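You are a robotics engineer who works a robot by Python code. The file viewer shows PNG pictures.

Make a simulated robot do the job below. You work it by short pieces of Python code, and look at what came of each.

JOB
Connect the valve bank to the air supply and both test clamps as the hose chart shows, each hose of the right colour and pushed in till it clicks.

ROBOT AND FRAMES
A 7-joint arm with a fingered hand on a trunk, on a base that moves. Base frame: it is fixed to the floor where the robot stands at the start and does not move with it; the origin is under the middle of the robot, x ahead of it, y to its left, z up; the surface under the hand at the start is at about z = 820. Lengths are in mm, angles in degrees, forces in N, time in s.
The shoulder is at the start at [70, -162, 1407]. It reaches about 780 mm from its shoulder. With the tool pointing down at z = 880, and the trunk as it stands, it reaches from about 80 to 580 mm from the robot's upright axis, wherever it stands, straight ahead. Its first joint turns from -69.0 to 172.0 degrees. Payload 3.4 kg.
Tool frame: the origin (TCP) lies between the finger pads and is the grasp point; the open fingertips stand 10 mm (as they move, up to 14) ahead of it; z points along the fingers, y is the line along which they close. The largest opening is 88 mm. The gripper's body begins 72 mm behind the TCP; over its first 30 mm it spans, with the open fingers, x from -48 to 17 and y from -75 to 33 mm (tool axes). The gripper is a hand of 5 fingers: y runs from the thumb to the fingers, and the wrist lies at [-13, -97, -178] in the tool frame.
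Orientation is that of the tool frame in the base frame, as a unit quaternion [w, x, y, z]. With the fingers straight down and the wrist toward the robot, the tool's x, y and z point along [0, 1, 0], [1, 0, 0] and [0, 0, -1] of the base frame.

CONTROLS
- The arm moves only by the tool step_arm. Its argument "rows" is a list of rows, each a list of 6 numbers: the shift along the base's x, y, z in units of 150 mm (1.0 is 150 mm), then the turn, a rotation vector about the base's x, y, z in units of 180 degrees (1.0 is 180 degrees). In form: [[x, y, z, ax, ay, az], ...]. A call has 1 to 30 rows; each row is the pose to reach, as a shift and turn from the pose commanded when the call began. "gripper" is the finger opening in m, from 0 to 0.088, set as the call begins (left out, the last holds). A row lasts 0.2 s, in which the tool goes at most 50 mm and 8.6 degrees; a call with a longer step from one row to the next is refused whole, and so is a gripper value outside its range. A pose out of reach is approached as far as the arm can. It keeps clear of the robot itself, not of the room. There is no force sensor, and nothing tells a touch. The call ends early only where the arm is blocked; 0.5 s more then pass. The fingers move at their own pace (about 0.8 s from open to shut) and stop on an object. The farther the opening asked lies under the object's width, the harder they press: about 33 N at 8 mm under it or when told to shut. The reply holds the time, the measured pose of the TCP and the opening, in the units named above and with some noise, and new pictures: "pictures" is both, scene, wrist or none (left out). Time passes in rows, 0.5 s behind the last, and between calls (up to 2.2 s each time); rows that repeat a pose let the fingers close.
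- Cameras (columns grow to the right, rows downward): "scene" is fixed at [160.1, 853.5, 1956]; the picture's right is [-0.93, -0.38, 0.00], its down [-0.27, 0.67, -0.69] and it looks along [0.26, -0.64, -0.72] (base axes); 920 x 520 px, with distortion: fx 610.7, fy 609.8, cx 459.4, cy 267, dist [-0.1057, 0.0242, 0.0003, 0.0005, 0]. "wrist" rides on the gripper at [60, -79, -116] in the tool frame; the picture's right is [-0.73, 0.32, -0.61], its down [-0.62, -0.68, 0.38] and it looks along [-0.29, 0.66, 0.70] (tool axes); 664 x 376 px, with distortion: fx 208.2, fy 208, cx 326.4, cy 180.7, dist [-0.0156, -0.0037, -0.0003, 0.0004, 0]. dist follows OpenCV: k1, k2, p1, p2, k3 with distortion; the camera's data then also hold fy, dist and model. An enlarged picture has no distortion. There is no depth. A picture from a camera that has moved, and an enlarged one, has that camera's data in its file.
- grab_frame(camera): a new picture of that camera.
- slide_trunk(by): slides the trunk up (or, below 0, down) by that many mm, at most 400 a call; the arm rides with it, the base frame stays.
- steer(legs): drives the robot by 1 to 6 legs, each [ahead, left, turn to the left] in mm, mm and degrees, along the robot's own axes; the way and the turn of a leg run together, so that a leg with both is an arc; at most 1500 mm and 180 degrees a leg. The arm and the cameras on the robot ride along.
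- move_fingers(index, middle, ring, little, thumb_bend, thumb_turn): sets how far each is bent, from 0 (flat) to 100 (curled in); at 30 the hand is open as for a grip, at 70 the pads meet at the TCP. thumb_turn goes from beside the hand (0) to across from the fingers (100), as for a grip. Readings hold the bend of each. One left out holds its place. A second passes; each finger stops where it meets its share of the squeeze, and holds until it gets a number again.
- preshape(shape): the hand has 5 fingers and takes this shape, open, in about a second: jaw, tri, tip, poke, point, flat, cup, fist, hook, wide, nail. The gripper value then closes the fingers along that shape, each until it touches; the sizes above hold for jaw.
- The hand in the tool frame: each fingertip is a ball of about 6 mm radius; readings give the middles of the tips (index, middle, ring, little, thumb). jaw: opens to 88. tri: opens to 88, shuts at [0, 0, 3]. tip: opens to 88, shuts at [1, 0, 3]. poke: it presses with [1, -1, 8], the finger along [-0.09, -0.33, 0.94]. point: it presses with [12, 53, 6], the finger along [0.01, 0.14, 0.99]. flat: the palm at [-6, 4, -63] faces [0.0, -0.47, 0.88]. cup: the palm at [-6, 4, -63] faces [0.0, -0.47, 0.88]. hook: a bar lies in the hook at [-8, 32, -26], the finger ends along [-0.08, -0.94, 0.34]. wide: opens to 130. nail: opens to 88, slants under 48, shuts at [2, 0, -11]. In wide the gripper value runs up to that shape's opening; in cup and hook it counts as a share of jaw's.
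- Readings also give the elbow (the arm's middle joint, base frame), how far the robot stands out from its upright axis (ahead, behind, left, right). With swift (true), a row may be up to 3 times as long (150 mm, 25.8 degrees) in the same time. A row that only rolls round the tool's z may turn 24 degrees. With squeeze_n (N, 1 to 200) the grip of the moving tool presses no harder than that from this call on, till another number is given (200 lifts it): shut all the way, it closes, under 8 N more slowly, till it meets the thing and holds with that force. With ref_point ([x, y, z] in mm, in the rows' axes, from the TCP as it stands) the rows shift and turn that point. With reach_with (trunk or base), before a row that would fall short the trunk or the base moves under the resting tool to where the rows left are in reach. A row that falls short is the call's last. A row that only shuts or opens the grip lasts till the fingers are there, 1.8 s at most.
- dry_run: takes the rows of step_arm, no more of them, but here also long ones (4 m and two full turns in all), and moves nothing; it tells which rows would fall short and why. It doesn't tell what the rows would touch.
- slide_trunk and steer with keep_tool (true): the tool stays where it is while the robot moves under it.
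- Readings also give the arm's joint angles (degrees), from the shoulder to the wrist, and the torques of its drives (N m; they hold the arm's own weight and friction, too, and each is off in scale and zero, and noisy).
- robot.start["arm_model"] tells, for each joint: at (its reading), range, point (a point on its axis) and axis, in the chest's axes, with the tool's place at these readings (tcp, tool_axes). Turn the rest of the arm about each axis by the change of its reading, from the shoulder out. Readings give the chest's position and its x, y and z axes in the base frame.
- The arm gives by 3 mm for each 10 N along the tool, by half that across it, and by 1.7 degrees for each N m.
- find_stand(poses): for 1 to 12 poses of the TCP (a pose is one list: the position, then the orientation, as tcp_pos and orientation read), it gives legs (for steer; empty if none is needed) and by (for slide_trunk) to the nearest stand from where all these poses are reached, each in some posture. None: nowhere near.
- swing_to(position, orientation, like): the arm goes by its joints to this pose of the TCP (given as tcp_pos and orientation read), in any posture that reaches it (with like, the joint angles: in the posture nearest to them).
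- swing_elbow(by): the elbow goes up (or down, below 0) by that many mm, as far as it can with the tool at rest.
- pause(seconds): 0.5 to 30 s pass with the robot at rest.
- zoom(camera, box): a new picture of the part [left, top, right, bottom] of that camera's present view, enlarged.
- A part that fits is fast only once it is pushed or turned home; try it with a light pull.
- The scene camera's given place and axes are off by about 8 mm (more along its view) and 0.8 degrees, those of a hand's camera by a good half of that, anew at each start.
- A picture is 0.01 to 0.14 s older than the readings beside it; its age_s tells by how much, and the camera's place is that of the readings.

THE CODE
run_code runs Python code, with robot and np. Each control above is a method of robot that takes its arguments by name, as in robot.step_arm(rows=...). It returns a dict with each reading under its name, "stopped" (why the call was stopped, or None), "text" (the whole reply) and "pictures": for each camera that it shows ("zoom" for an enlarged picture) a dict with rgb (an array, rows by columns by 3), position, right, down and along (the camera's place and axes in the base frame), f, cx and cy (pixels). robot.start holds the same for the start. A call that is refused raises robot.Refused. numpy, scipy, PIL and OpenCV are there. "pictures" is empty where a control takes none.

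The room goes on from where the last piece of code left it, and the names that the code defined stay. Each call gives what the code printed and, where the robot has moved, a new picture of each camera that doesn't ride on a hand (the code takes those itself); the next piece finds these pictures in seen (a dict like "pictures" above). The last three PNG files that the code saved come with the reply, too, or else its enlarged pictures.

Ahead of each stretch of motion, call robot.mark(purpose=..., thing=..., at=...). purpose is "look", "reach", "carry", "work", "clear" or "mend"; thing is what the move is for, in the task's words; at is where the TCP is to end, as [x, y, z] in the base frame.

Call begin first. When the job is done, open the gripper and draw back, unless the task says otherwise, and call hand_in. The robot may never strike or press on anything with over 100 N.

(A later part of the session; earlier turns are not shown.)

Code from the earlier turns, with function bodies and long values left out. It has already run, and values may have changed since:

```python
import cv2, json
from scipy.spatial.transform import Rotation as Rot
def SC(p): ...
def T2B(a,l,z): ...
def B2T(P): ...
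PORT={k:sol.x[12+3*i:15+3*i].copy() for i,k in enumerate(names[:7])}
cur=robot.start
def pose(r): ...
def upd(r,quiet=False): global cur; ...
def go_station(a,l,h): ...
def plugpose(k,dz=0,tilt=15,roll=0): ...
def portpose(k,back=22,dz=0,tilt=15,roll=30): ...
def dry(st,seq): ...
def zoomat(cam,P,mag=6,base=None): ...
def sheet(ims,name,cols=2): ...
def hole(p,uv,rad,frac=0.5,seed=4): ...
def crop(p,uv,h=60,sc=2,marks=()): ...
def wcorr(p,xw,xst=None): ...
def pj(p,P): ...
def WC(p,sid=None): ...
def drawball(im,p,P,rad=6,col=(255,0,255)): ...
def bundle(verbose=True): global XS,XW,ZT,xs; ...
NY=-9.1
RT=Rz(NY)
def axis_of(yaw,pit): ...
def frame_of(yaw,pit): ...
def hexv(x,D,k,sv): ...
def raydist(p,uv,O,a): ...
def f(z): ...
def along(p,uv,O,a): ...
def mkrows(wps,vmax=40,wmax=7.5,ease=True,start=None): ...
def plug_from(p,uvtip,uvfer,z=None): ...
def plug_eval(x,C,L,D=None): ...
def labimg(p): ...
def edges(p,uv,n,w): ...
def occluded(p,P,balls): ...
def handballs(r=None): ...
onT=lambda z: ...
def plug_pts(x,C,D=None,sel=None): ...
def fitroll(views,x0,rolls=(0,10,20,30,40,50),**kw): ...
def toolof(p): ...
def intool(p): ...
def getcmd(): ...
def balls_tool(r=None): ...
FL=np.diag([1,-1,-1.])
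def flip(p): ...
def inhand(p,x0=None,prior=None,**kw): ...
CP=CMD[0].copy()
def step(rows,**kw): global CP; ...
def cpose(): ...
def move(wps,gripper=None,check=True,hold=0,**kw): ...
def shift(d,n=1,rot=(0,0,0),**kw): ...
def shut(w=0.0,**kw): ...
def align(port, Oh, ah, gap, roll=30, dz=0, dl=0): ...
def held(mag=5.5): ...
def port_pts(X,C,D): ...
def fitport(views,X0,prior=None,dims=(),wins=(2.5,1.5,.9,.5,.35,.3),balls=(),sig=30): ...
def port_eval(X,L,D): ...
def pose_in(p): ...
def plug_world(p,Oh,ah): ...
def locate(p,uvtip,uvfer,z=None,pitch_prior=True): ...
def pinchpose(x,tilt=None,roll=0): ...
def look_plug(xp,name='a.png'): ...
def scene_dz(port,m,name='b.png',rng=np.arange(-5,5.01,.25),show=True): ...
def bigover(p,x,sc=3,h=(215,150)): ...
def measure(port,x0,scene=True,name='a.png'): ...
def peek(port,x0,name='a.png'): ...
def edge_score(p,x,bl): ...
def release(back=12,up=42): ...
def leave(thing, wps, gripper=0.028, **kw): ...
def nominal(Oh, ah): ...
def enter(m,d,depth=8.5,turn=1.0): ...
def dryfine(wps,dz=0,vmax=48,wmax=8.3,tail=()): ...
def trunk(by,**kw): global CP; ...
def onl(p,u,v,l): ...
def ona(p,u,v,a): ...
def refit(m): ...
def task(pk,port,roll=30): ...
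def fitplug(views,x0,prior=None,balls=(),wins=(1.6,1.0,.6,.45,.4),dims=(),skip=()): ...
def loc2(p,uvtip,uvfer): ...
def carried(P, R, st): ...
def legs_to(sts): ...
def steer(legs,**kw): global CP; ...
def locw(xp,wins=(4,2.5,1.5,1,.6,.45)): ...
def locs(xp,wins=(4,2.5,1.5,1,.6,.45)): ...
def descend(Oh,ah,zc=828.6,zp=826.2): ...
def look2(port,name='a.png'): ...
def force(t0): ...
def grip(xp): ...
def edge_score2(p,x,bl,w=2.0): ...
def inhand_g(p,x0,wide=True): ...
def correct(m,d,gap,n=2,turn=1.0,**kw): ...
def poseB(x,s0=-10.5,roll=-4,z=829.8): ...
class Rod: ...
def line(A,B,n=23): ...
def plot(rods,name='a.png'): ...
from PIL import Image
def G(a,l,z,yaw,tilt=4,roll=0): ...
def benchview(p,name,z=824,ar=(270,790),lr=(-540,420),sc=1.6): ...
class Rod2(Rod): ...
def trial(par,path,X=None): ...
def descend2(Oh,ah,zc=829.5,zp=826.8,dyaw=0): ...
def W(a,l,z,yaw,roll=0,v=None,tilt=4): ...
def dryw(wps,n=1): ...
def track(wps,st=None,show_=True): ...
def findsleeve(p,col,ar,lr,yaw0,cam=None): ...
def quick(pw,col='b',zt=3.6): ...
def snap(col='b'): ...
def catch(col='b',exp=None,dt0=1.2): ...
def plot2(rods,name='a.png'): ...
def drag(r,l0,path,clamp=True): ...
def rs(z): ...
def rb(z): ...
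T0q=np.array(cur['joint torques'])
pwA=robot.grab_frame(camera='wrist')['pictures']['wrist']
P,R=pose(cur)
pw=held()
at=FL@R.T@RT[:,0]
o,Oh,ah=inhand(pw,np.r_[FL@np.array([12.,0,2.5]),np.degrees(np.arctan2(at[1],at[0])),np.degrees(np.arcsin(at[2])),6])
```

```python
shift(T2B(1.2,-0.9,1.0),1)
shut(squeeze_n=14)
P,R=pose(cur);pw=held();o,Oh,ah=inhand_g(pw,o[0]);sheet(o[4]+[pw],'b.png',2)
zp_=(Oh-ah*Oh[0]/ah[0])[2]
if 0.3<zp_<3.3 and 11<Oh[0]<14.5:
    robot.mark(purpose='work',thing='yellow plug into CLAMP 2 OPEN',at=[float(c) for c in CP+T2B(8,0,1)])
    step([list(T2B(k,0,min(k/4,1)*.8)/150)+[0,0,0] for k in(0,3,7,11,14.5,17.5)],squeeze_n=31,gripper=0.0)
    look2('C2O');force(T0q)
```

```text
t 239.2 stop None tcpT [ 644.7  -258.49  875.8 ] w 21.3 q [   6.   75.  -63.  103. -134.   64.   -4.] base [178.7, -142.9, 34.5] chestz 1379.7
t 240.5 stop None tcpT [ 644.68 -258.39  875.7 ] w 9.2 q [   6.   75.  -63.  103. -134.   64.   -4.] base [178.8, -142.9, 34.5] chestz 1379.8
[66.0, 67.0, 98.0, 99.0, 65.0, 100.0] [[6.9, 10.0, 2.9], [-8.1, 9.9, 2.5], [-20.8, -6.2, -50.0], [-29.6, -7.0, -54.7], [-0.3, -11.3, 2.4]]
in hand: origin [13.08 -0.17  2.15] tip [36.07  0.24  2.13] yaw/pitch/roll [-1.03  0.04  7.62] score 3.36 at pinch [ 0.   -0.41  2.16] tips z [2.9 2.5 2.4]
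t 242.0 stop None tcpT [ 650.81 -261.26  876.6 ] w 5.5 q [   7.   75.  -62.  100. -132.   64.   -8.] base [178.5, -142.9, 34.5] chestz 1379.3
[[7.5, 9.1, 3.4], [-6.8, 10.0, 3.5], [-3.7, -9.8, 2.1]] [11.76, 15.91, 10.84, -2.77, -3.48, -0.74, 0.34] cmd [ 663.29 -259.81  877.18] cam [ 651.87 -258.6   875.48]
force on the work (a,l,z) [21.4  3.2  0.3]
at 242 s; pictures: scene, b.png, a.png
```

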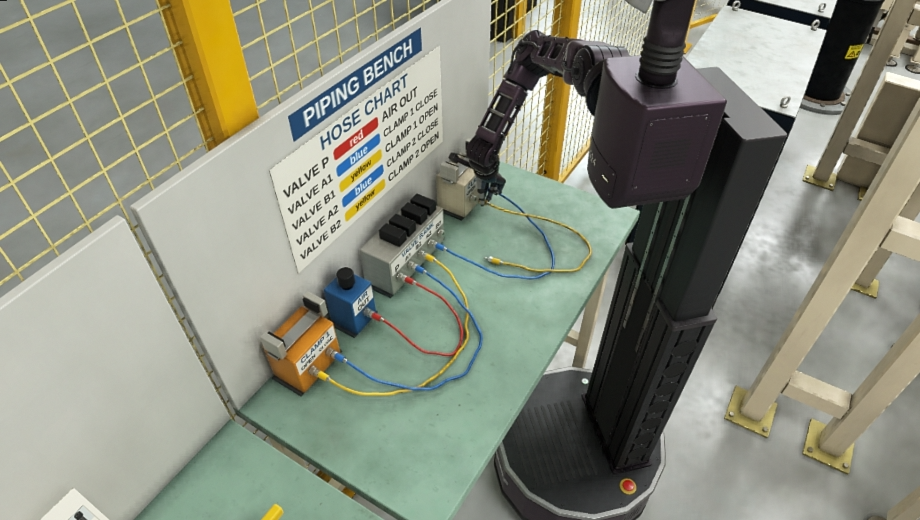

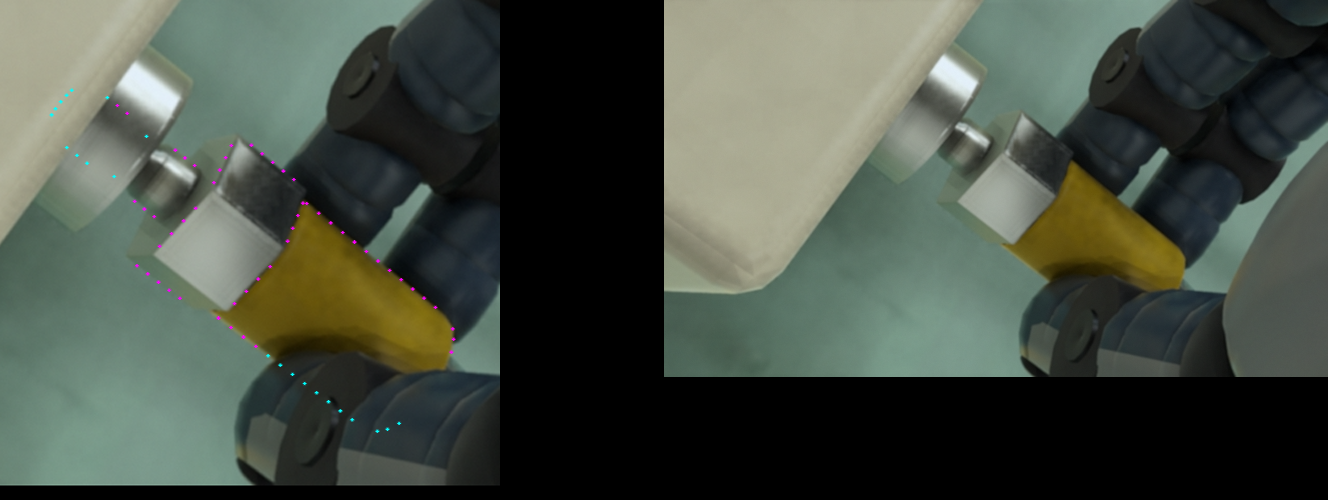

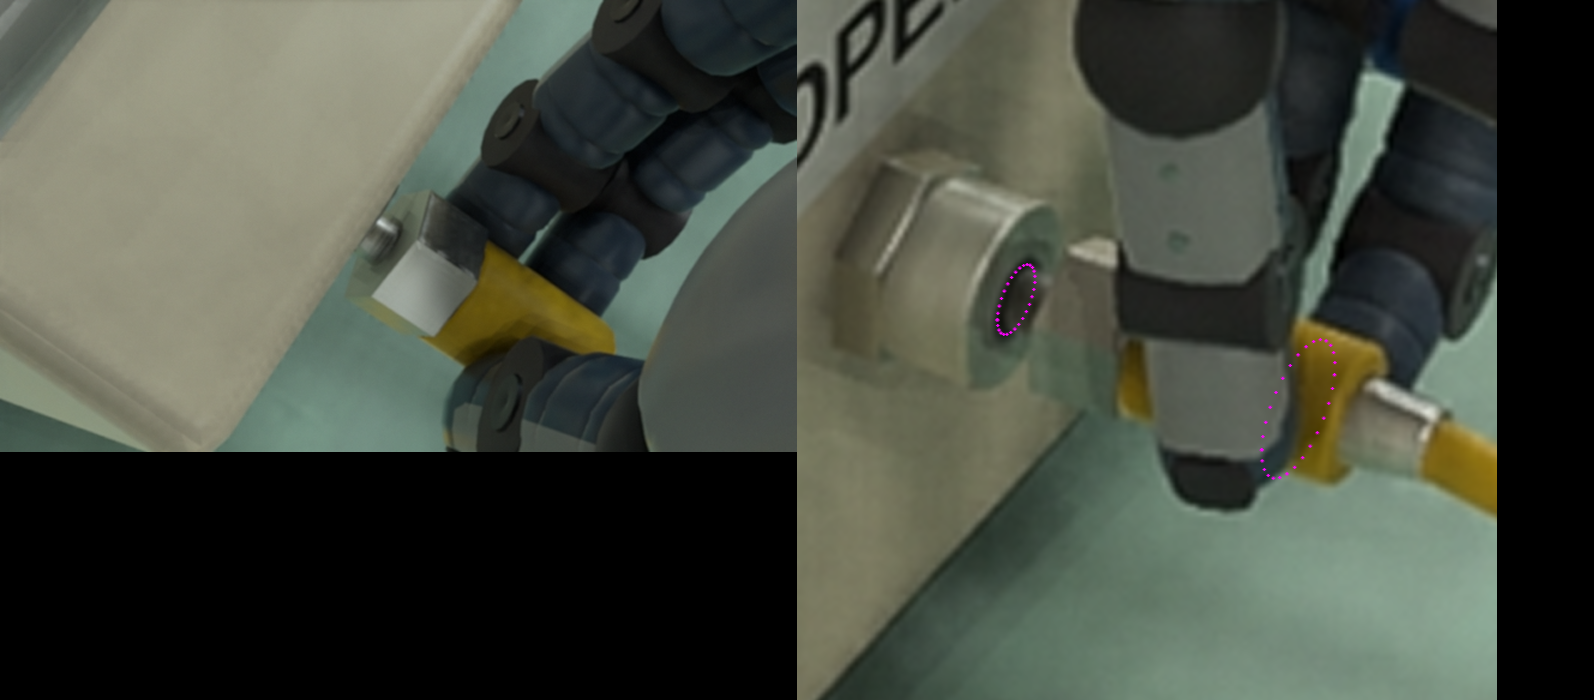

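```python
shift(T2B(4.5,0.7,-0.7),2,squeeze_n=33,gripper=0.0)
look2('C2O');force(T0q)
```

```text
t 243.2 stop None tcpT [ 656.61 -261.44  875.1 ] w 5.3 q [   8.   74.  -62.   98. -131.   64.  -10.] base [178.7, -142.9, 34.5] chestz 1379.3
[[6.7, 9.8, 2.7], [-6.8, 10.0, 3.5], [-8.9, -9.6, 1.1]] [12.06, 16.08, 10.66, -2.55, -3.65, -1.11, 0.3] cmd [ 667.79 -259.11  876.48] cam [ 656.8  -258.76  875.02]
force on the work (a,l,z) [22.1  3.9 -0.3]
at 243 s; pictures: scene, a.png
```

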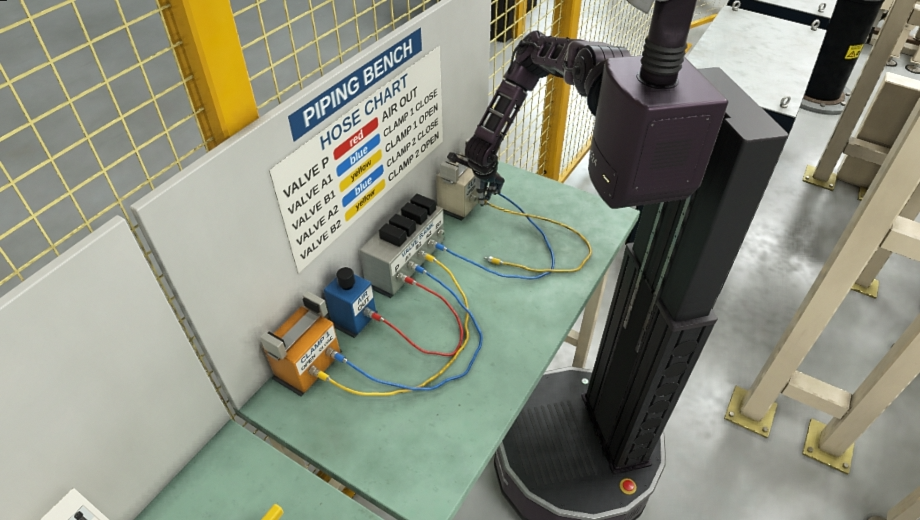

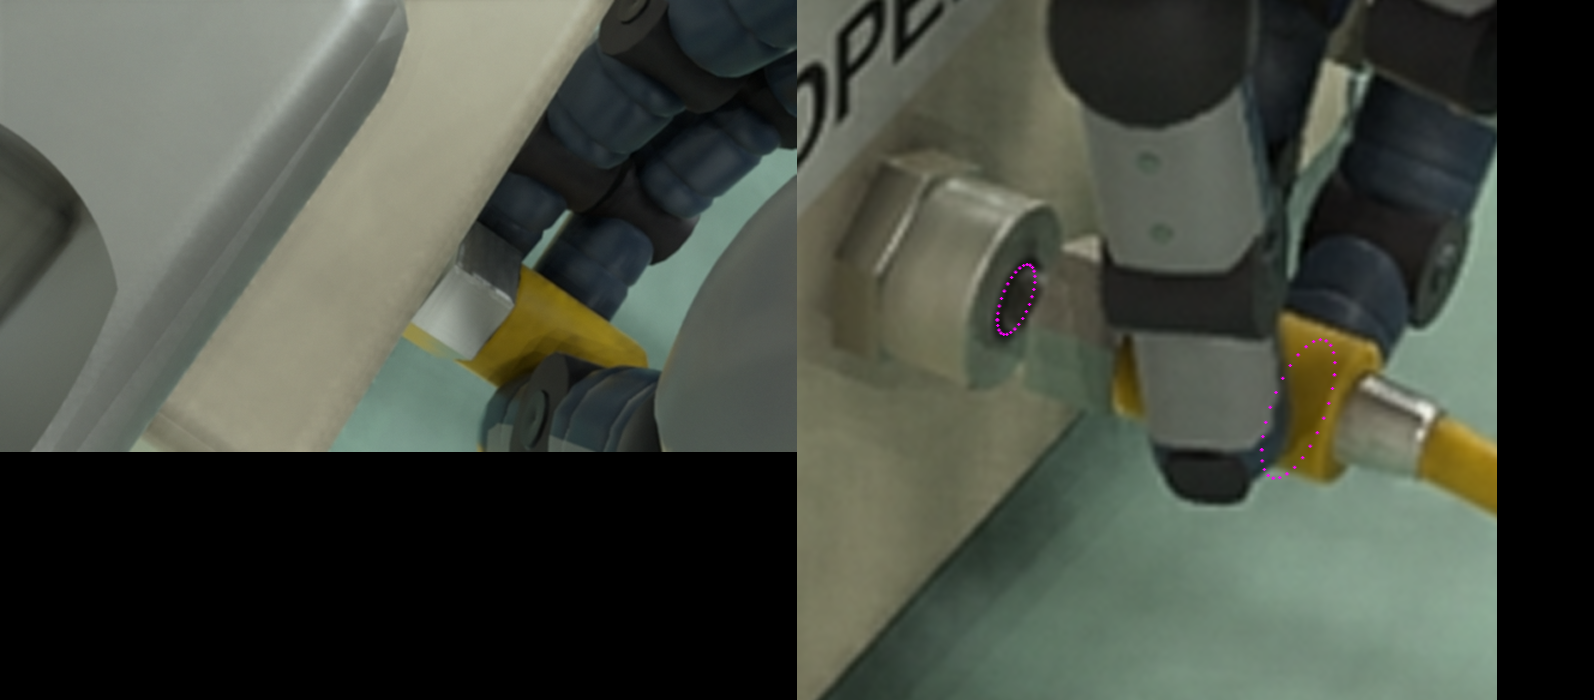

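```python
P,R=pose(cur);pw=held(mag=5);at=FL@R.T@RT[:,0]
o2,Oh2,ah2=inhand(pw,np.r_[FL@np.array([3.5,-.5,2.2]),np.degrees(np.arctan2(at[1],at[0]))+2,np.degrees(np.arcsin(at[2])),7])
Pc_,Rc_=toolof(pw);a_=B2T(Rc_@ah2);print('origin',B2T(Pc_+Rc_@Oh2),'yaw,pitch',np.degrees([np.arctan2(a_[1],a_[0]),np.arcsin(a_[2])]))
ps=zoomat('scene',PORT['C2O']);S_=SC(ps);Xs=PORT['C2O'];c=pj(S_,Xs-RT[:,0]*20);im=crop(ps,c,60,8);t=np.linspace(0,2*np.pi,40)[:,None]
for sv,rad,col in((34.7,6.7,(255,0,255)),(43.7,3.7,(0,255,255)),(0,9.7,(255,0,255))):
    for uv in pj(S_,Xs-RT[:,0]*sv+rad*(np.cos(t)*RT[:,1]+np.sin(t)*RT[:,2])):
        u=(uv-c+60)*8;cv2.circle(im,(int(u[0]),int(u[1])),1,col,-1)
X=Xs-RT[:,0]*35;print('px per mm a,l,z',[((pj(S_,X+RT[:,i])-pj(S_,X))*8).round(1) for i in range(3)])
sheet([im]+o2[4],'a.png',2)
```

```text
in tool: origin [ 4.34 -0.61  2.25] tip [27.27 -2.42  1.96] yaw/pitch/roll [ 4.51  0.72 11.76] cost 5.5 sd [0.31 0.34 0.53 0.33 0.5  1.17]
origin [ 661.15 -257.45  873.13] yaw,pitch [5.57 3.27]
px per mm a,l,z [array([-15.2,  -5.9]), array([-8.7,  9.7]), array([  0.5, -13.4])]
at 243 s; pictures: a.png
```

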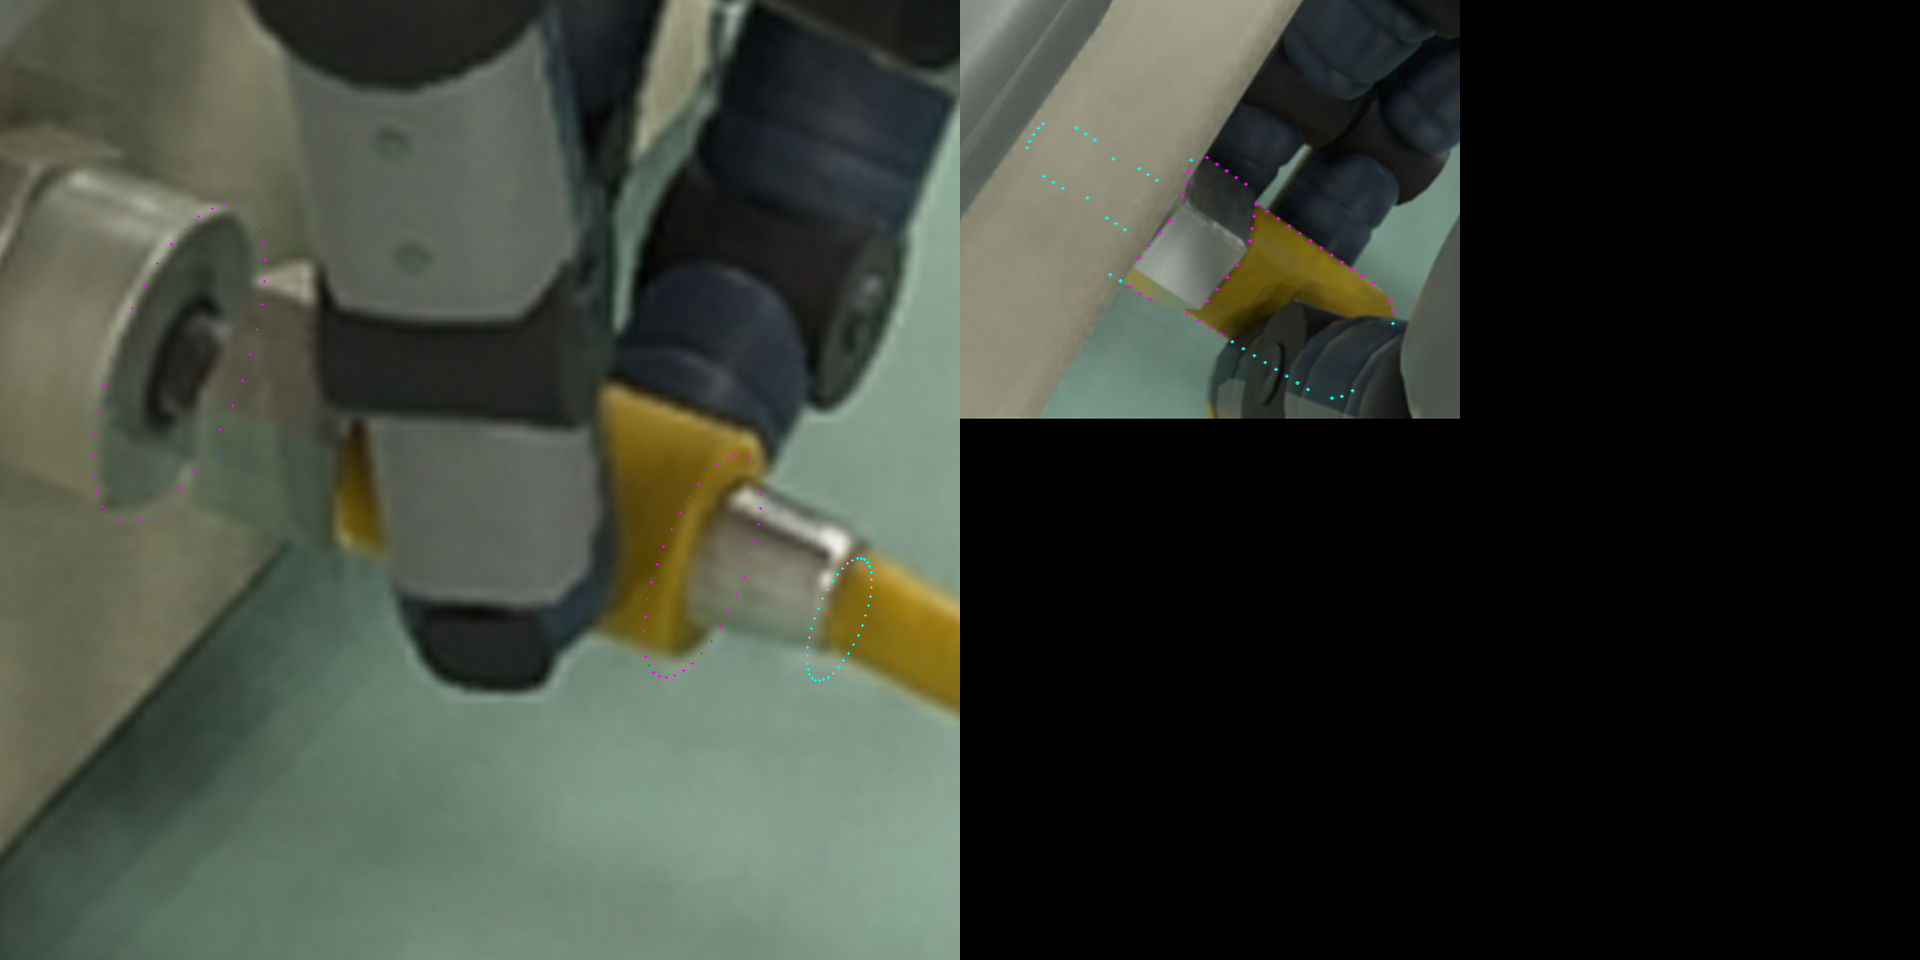

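```python
shift(T2B(0,4.2,0.6),3)
look2('C2O');force(T0q)
```

```text
t 244.0 stop None tcpT [ 657.68 -259.25  874.7 ] w 5.3 q [   8.   74.  -62.   99. -131.   64.  -10.] base [178.8, -142.9, 34.5] chestz 1377.8
[[6.0, 9.9, 2.2], [-7.2, 10.8, 4.6], [-8.7, -9.1, 1.1]] [14.02, 13.84, 11.99, -1.03, -3.57, -1.69, 0.33] cmd [ 667.79 -254.91  877.08] cam [ 657.21 -259.6   874.76]
force on the work (a,l,z) [21.6  8.2  1.4]
at 244 s; pictures: scene, a.png
```

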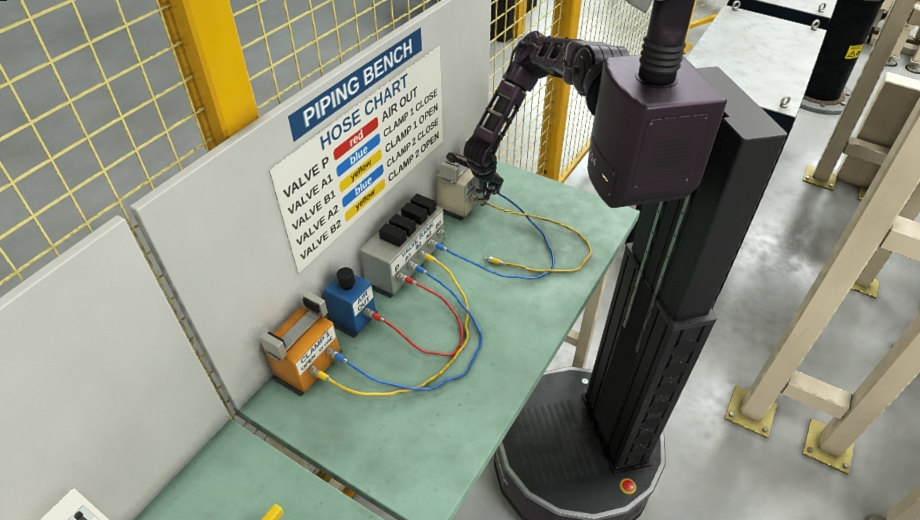

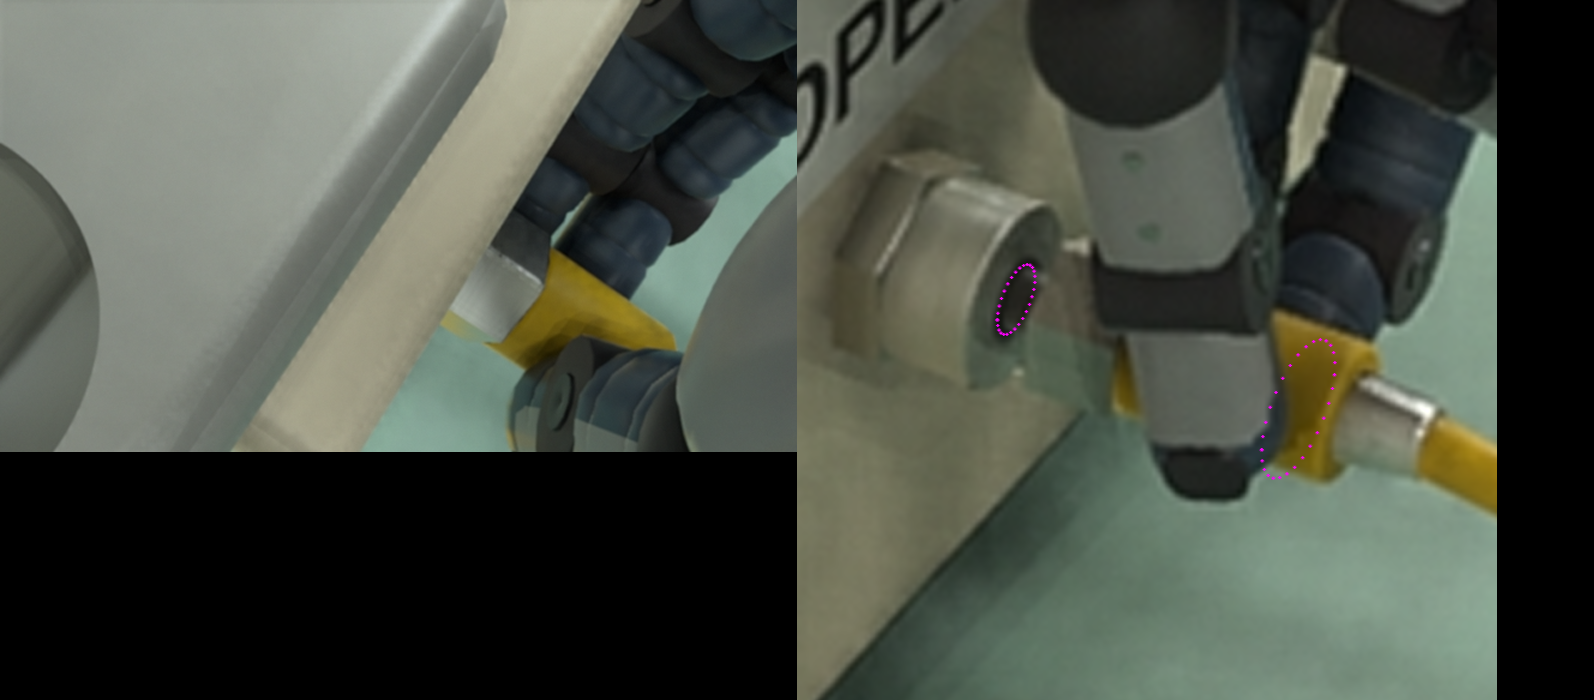

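```python
robot.mark(purpose='mend',thing='yellow plug in CLAMP 2 OPEN: grip anew to push it home',at=[float(c) for c in CP+T2B(-22,-4,-1)])
shift(T2B(-13,-3.8,-.6),3);print(cur['fingertips']);force(T0q);look2('C2O','c.png')
step([list(T2B(*k)/150)+[0,0,0] for k in((-1,0,0),(-5,0,0),(-9,0,0))],gripper=0.020)
look2('C2O');force(T0q)
P,R=pose(cur);pw=held();at=FL@R.T@RT[:,0]
o,Oh,ah=inhand(pw,np.r_[FL@np.array([14.5,0,2.5]),np.degrees(np.arctan2(at[1],at[0])),np.degrees(np.arcsin(at[2])),10]);sheet(o[4]+[pw],'b.png',2)
a_=B2T(R@ah);print('origin',B2T(P+R@Oh),'yaw,pitch',np.degrees([np.arctan2(a_[1],a_[0]),np.arcsin(a_[2])]))
```

```text
t 244.9 stop None tcpT [ 654.25 -260.6   876.3 ] w 5.2 q [   7.   75.  -62.  101. -133.   64.   -7.] base [179.0, -142.9, 34.6] chestz 1379.1
[[6.8, 11.7, 4.6], [-7.2, 10.8, 4.6], [-20.0, -2.3, -55.2], [-30.9, -4.7, -59.0], [-6.3, -9.5, 0.3]]
force on the work (a,l,z) [1.4 3.6 0.1]
[[6.8, 11.7, 4.6], [-7.2, 10.8, 4.6], [-6.3, -9.5, 0.3]] [3.85, 9.73, 3.89, 2.66, -0.48, -0.43, -0.13] cmd [ 654.79 -258.71  876.48] cam [ 655.61 -258.27  877.05]
t 246.4 stop None tcpT [ 646.7  -259.59  876.1 ] w 21.1 q [   6.   75.  -62.  102. -134.   64.   -5.] base [178.7, -142.9, 34.5] chestz 1378.1
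[[6.9, 16.5, 4.4], [-7.9, 15.6, 3.2], [-0.6, -16.6, 1.8]] [2.85, 10.66, 2.71, 1.84, 0.05, 0.36, -0.03] cmd [ 645.79 -258.71  876.48] cam [ 645.87 -258.08  875.67]
force on the work (a,l,z) [-0.3 -0.   1.1]
in tool: origin [13.79  0.37  2.56] tip [36.79  0.33  2.97] yaw/pitch/roll [ 0.1  -1.01 10.87] cost 7.6 sd [0.19 0.24 0.37 0.27 0.39 1.08]
origin [ 660.55 -258.76  874.08] yaw,pitch [2.32 1.3 ]
at 246 s; pictures: scene, c.png, a.png, b.png
```

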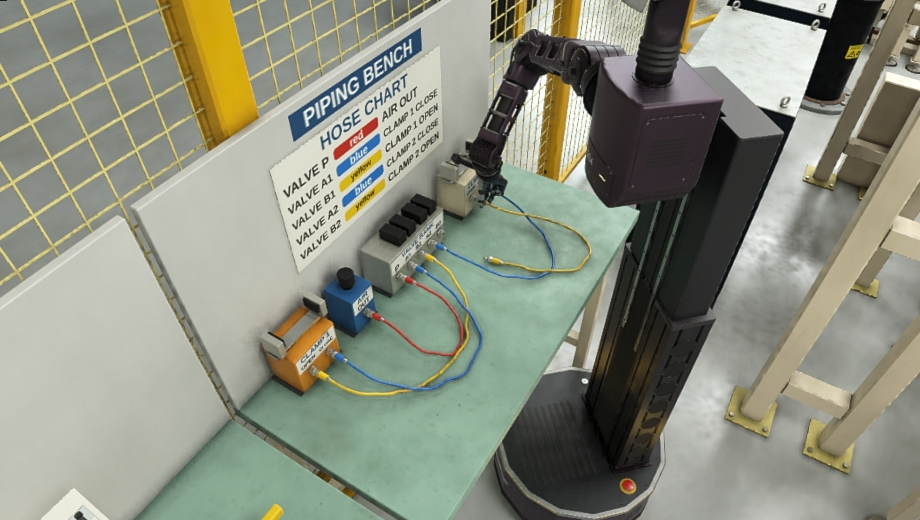

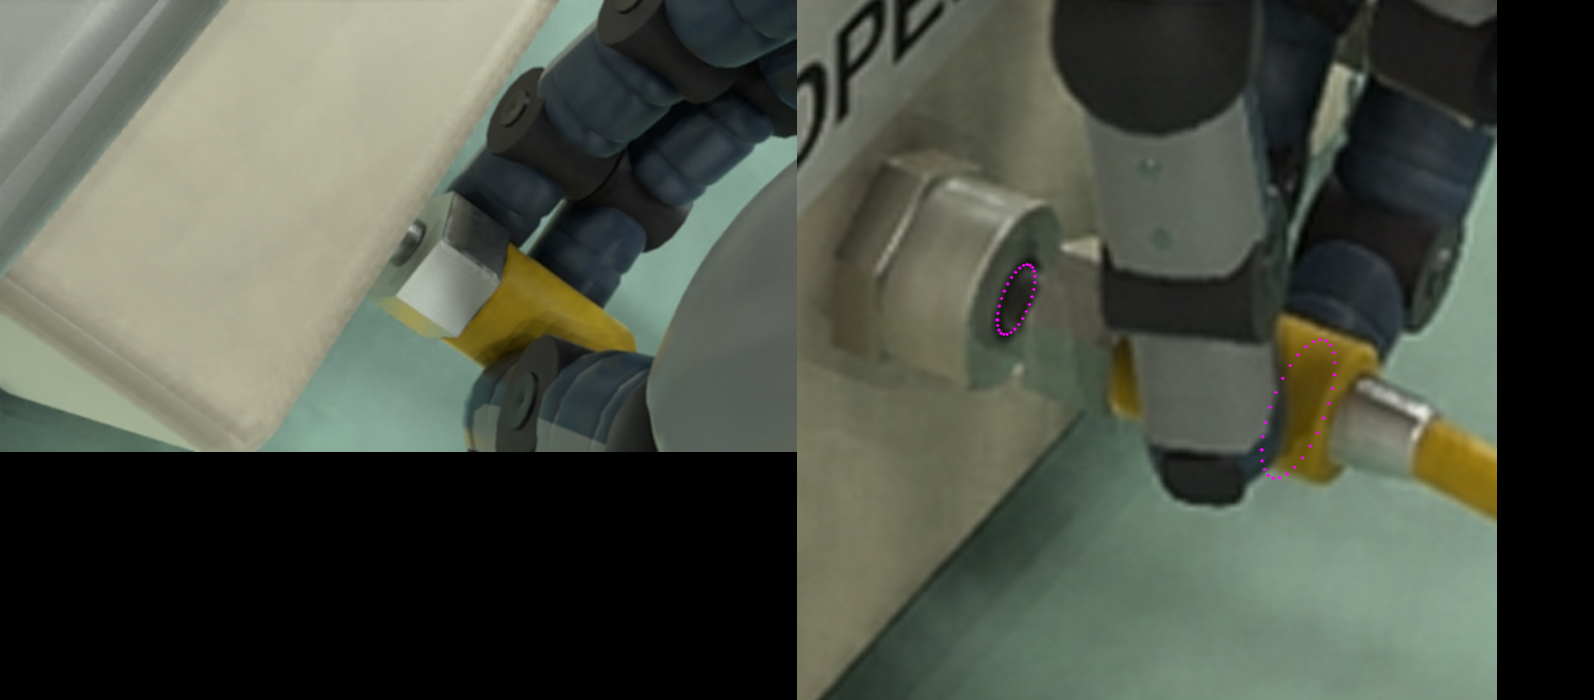

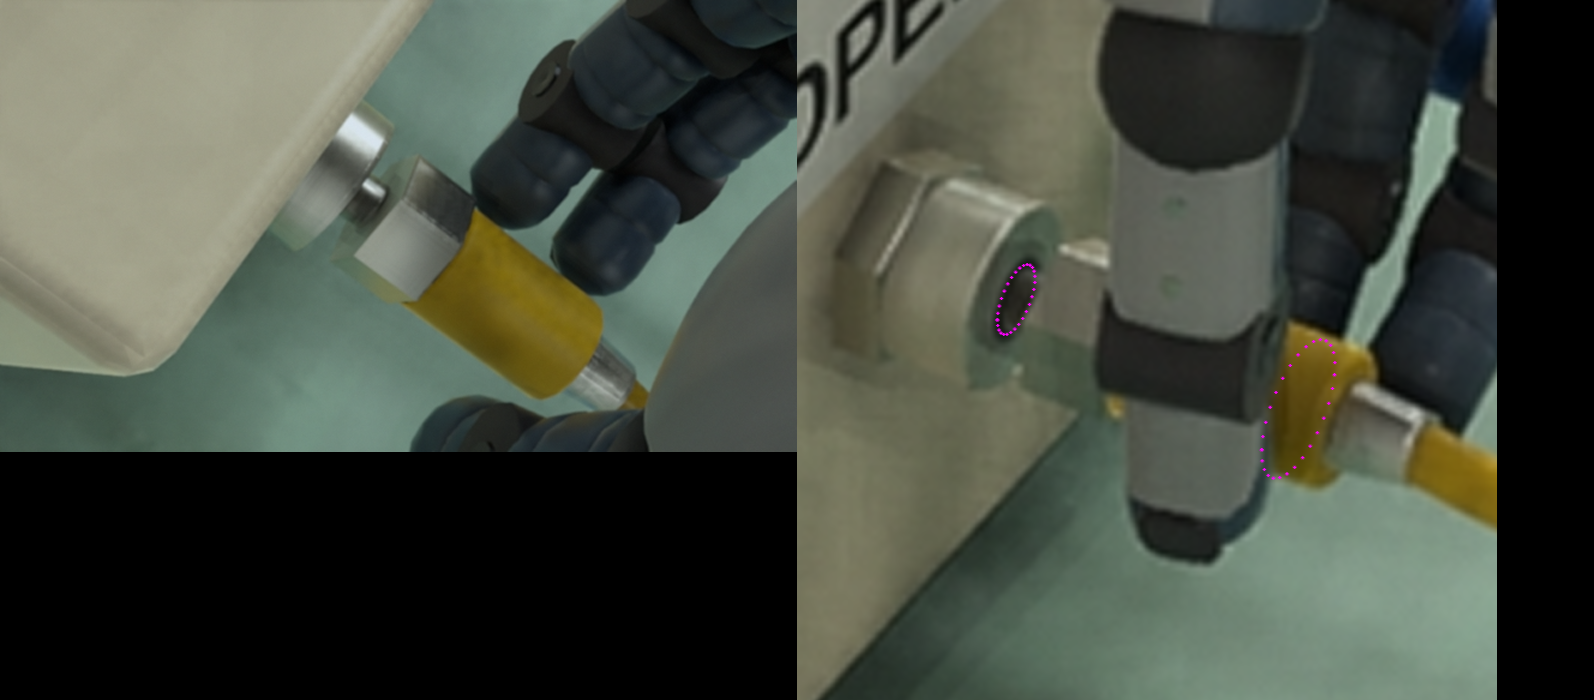

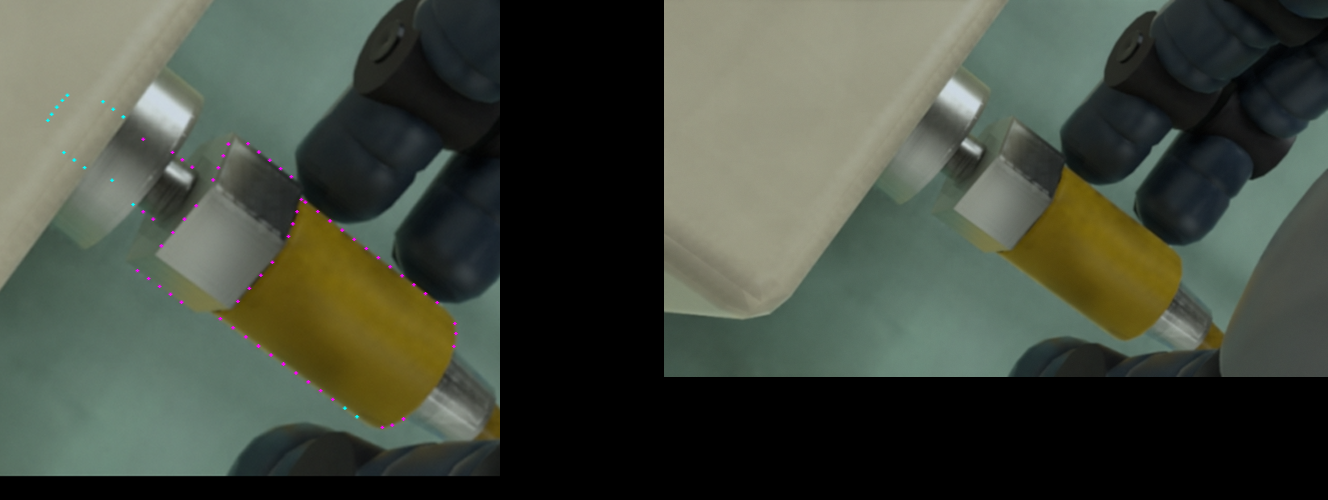

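```python
P,R=pose(cur);rv=R[:,2]*6.0;R2=Rot.from_rotvec(np.radians(rv)).as_matrix()@R
a_=R@ah;pin=R@Oh-a_*17.2           # where the pinch is to be on the plug's axis, from the TCP
d=pin-R2@np.array([0,-0.5,2.3]);print('shift',B2T(d),'hand yaw',np.degrees(np.arctan2(*B2T(R2[:,0])[[1,0]])))
shift(d,2,rot=rv)
P,R=pose(cur);pw=held();at=FL@R.T@a_
o,Oh,ah=inhand(pw,np.r_[FL@np.array([17.1,-2.3,2.5]),np.degrees(np.arctan2(at[1],at[0])),np.degrees(np.arcsin(at[2])),10]);ims=o[4]+[pw]
pinch=Oh-ah*Oh[0]/ah[0];print('at pinch',pinch)
if 15.8<Oh[0]<18.8 and abs(pinch[1])<2:
    shut(squeeze_n=16);ims+=[held()]
    look2('C2O','b.png');force(T0q)
sheet(ims,'a.png',3)
```

```text
shift [-3.42 -0.99 -0.34] hand yaw -3.8162576105812005
t 247.2 stop None tcpT [ 642.86 -259.69  874.5 ] w 20.6 q [   6.   75.  -62.  101. -130.   64.   -3.] base [178.8, -142.9, 34.5] chestz 1378.1
in tool: origin [17.28 -1.5   2.19] tip [40.16 -3.78  2.52] yaw/pitch/roll [ 5.71 -0.82 52.97] cost 19.6 sd [0.18 0.24 0.37 0.24 0.39 0.77]
at pinch [0.   0.23 1.94]
t 248.4 stop None tcpT [ 642.45 -260.27  874.3 ] w 6.5 q [   6.   75.  -62.  101. -130.   64.   -3.] base [178.8, -142.9, 34.5] chestz 1378.1
[66.0, 69.0, 96.0, 97.0, 65.0, 100.0] [[9.0, 8.3, 3.8], [-7.9, 7.1, 2.8], [-21.3, -5.9, -47.9], [-30.7, -7.3, -53.1], [0.1, -12.6, 2.0]]
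[[9.0, 8.3, 3.8], [-7.9, 7.1, 2.8], [0.1, -12.6, 2.0]] [3.45, 9.84, 2.9, 1.57, -0.09, 0.22, -0.09] cmd [ 642.37 -259.69  876.14] cam [ 641.59 -260.1   875.77]
force on the work (a,l,z) [ 0.8  0.5 -1.3]
at 248 s; pictures: scene, b.png, a.png
```

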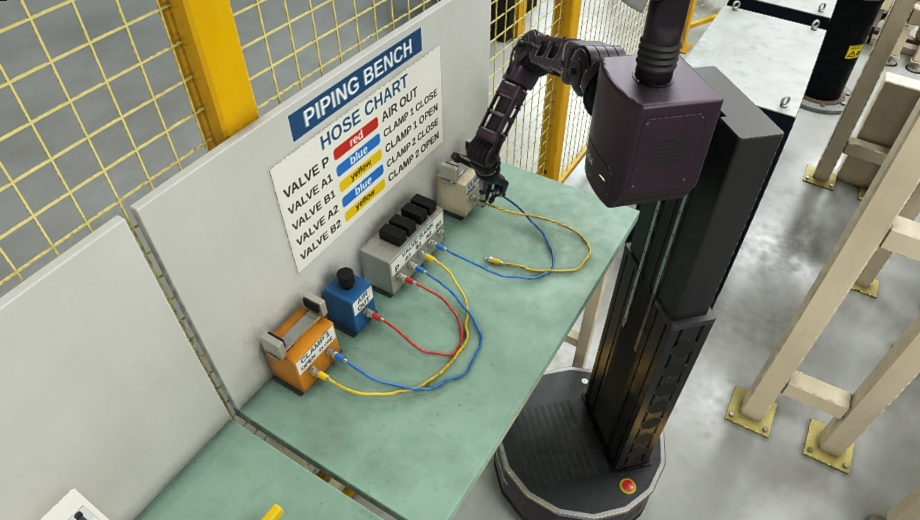

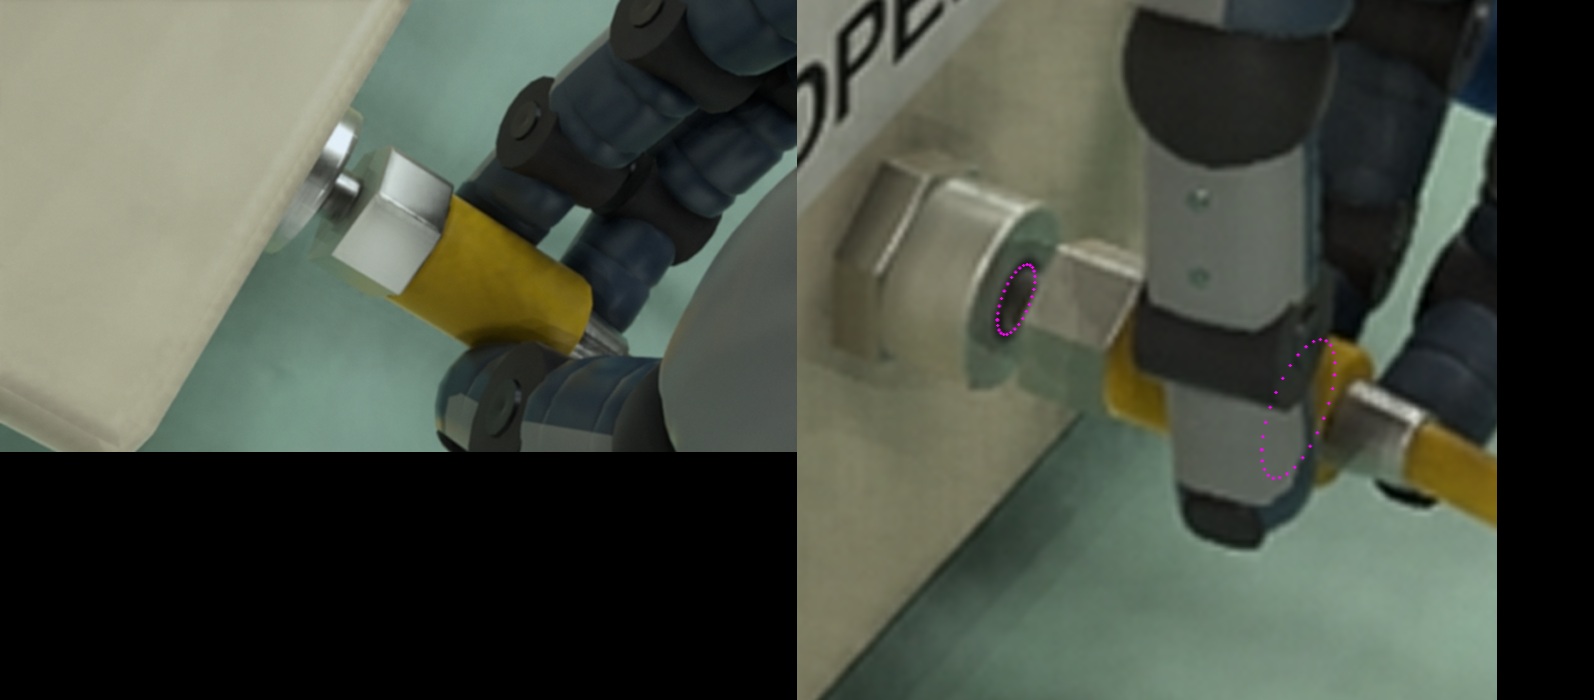

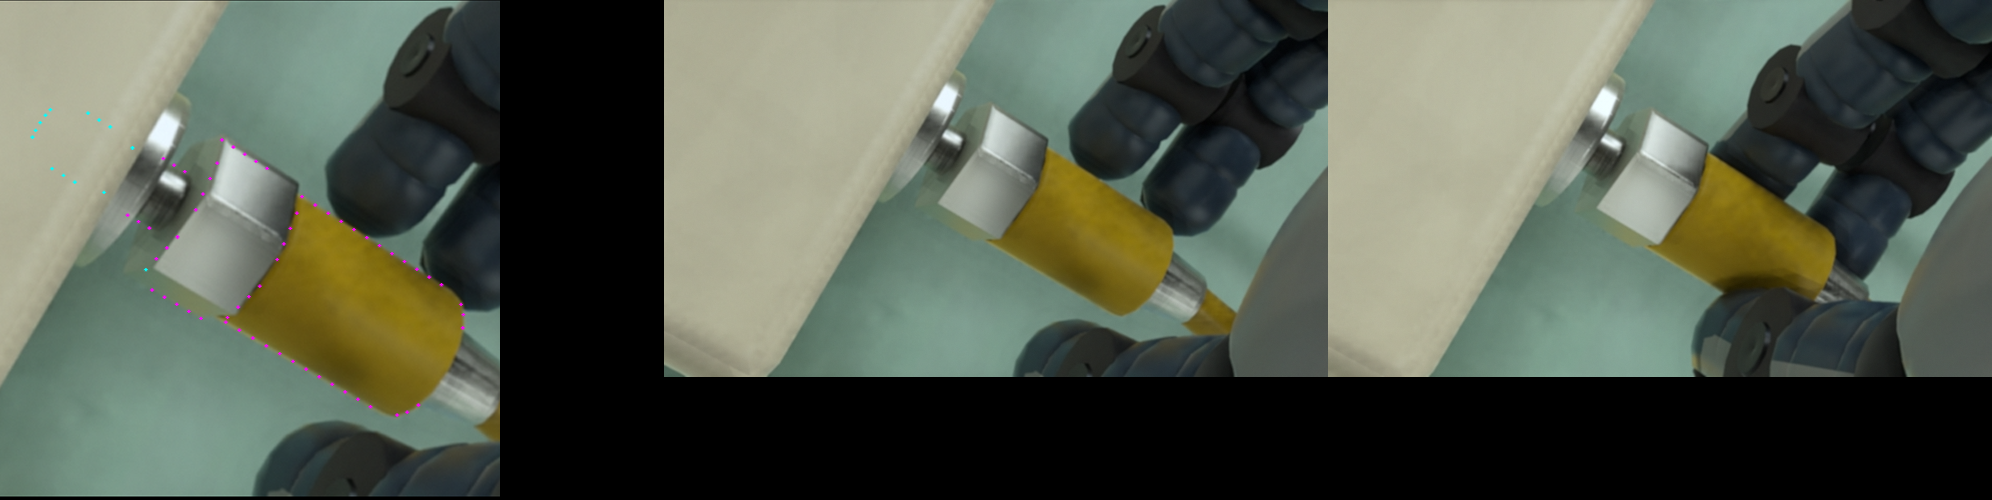

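```python
robot.mark(purpose='work',thing='yellow plug into CLAMP 2 OPEN',at=[float(c) for c in CP+T2B(6,1,0)])
step([list(T2B(k,l_,0)/150)+[0,0,0] for k,l_ in((1,.6),(5,1.6),(9.5,2.4),(13.5,3.0),(17,3.4))],squeeze_n=30,gripper=0.0)
look2('C2O');force(T0q)
```

```text
t 249.7 stop None tcpT [ 648.9  -258.83  874.  ] w 2.0 q [   8.   74.  -61.   98. -127.   65.   -7.] base [178.6, -142.9, 34.5] chestz 1379.2
[[7.9, 8.4, 2.8], [-6.9, 7.4, 3.9], [-3.4, -8.7, 0.1]] [11.27, 14.97, 9.5, -1.71, -2.89, -0.87, 0.18] cmd [ 659.37 -256.29  876.14] cam [ 650.38 -256.82  873.59]
force on the work (a,l,z) [17.9  3.4  1.3]
at 250 s; pictures: scene, a.png
```

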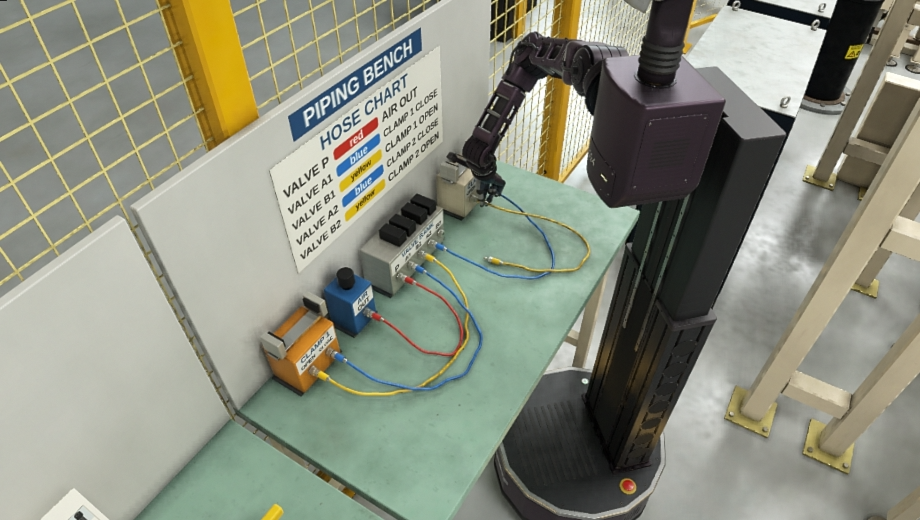

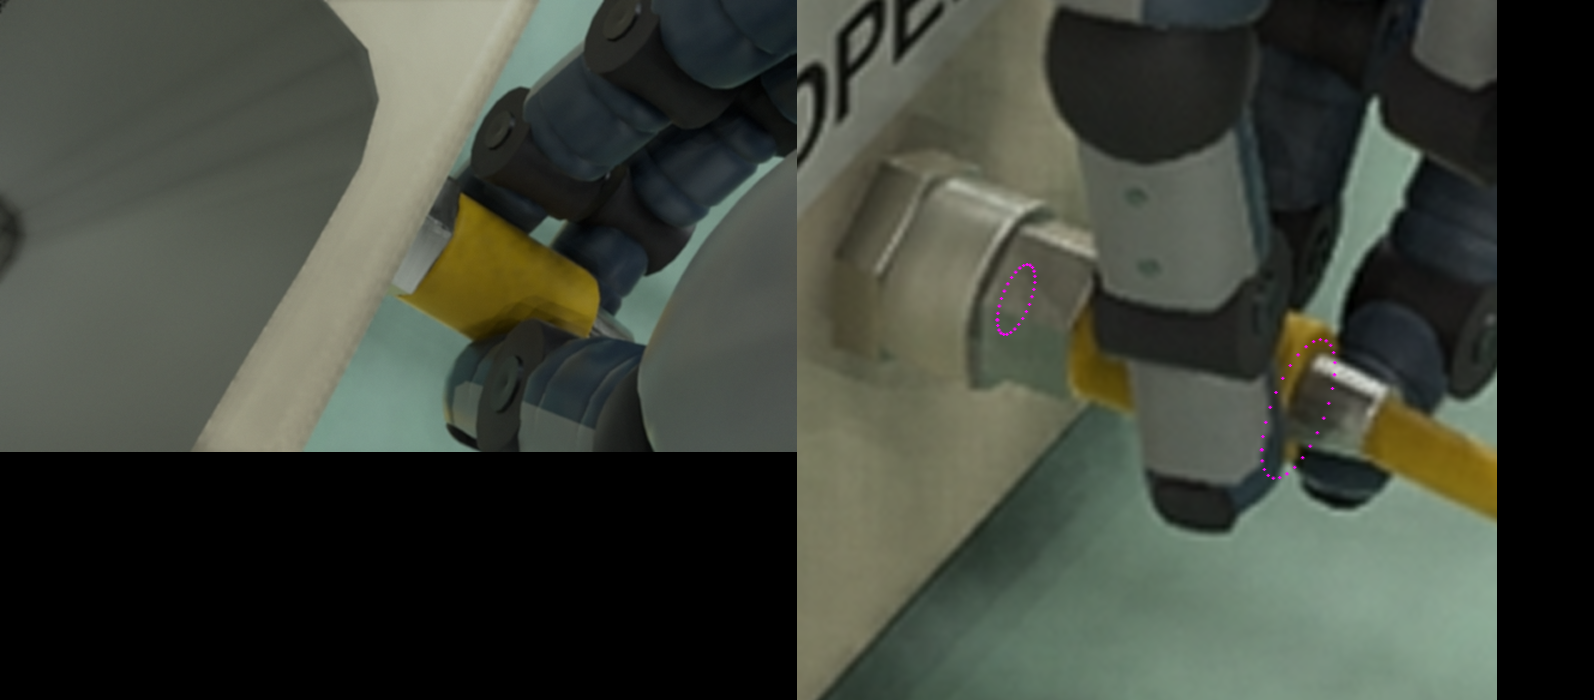

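```python
shift(T2B(-18,-2.2,0),3)
look2('C2O');force(T0q)
p1=zoomat('scene',T2B(540,-120,827),mag=6);sL,q_=findsleeve(p1,'y',(440,620),(-230,-70),10);print(sL)
oL=locs(np.r_[T2B(sL[0],sL[1],826.8),sL[2]-4+NY,0,0]);xp=oL[0].copy();print(xp[3]-NY);sheet(oL[4]+[p1],'b.png',2)
```

```text
t 250.6 stop None tcpT [ 646.99 -257.62  875.9 ] w 1.4 q [   6.   75.  -61.  101. -130.   65.   -4.] base [179.2, -142.9, 34.6] chestz 1378.0
[[7.6, 8.6, 4.9], [-8.1, 5.5, 3.0], [-1.0, -7.6, 0.8]] [0.32, 9.0, 0.88, 3.75, 0.95, 0.65, -0.28] cmd [ 641.37 -258.49  876.14] cam [ 646.82 -256.13  874.89]
force on the work (a,l,z) [-6.9 -0.   3.3]
[ 541.8  -119.5    13.35]
scene [ 541.38 -119.8   827.2 ] [ 0.76  0.08 36.94] cost 15.3
9.86496880159019
at 251 s; pictures: scene, a.png, b.png
```

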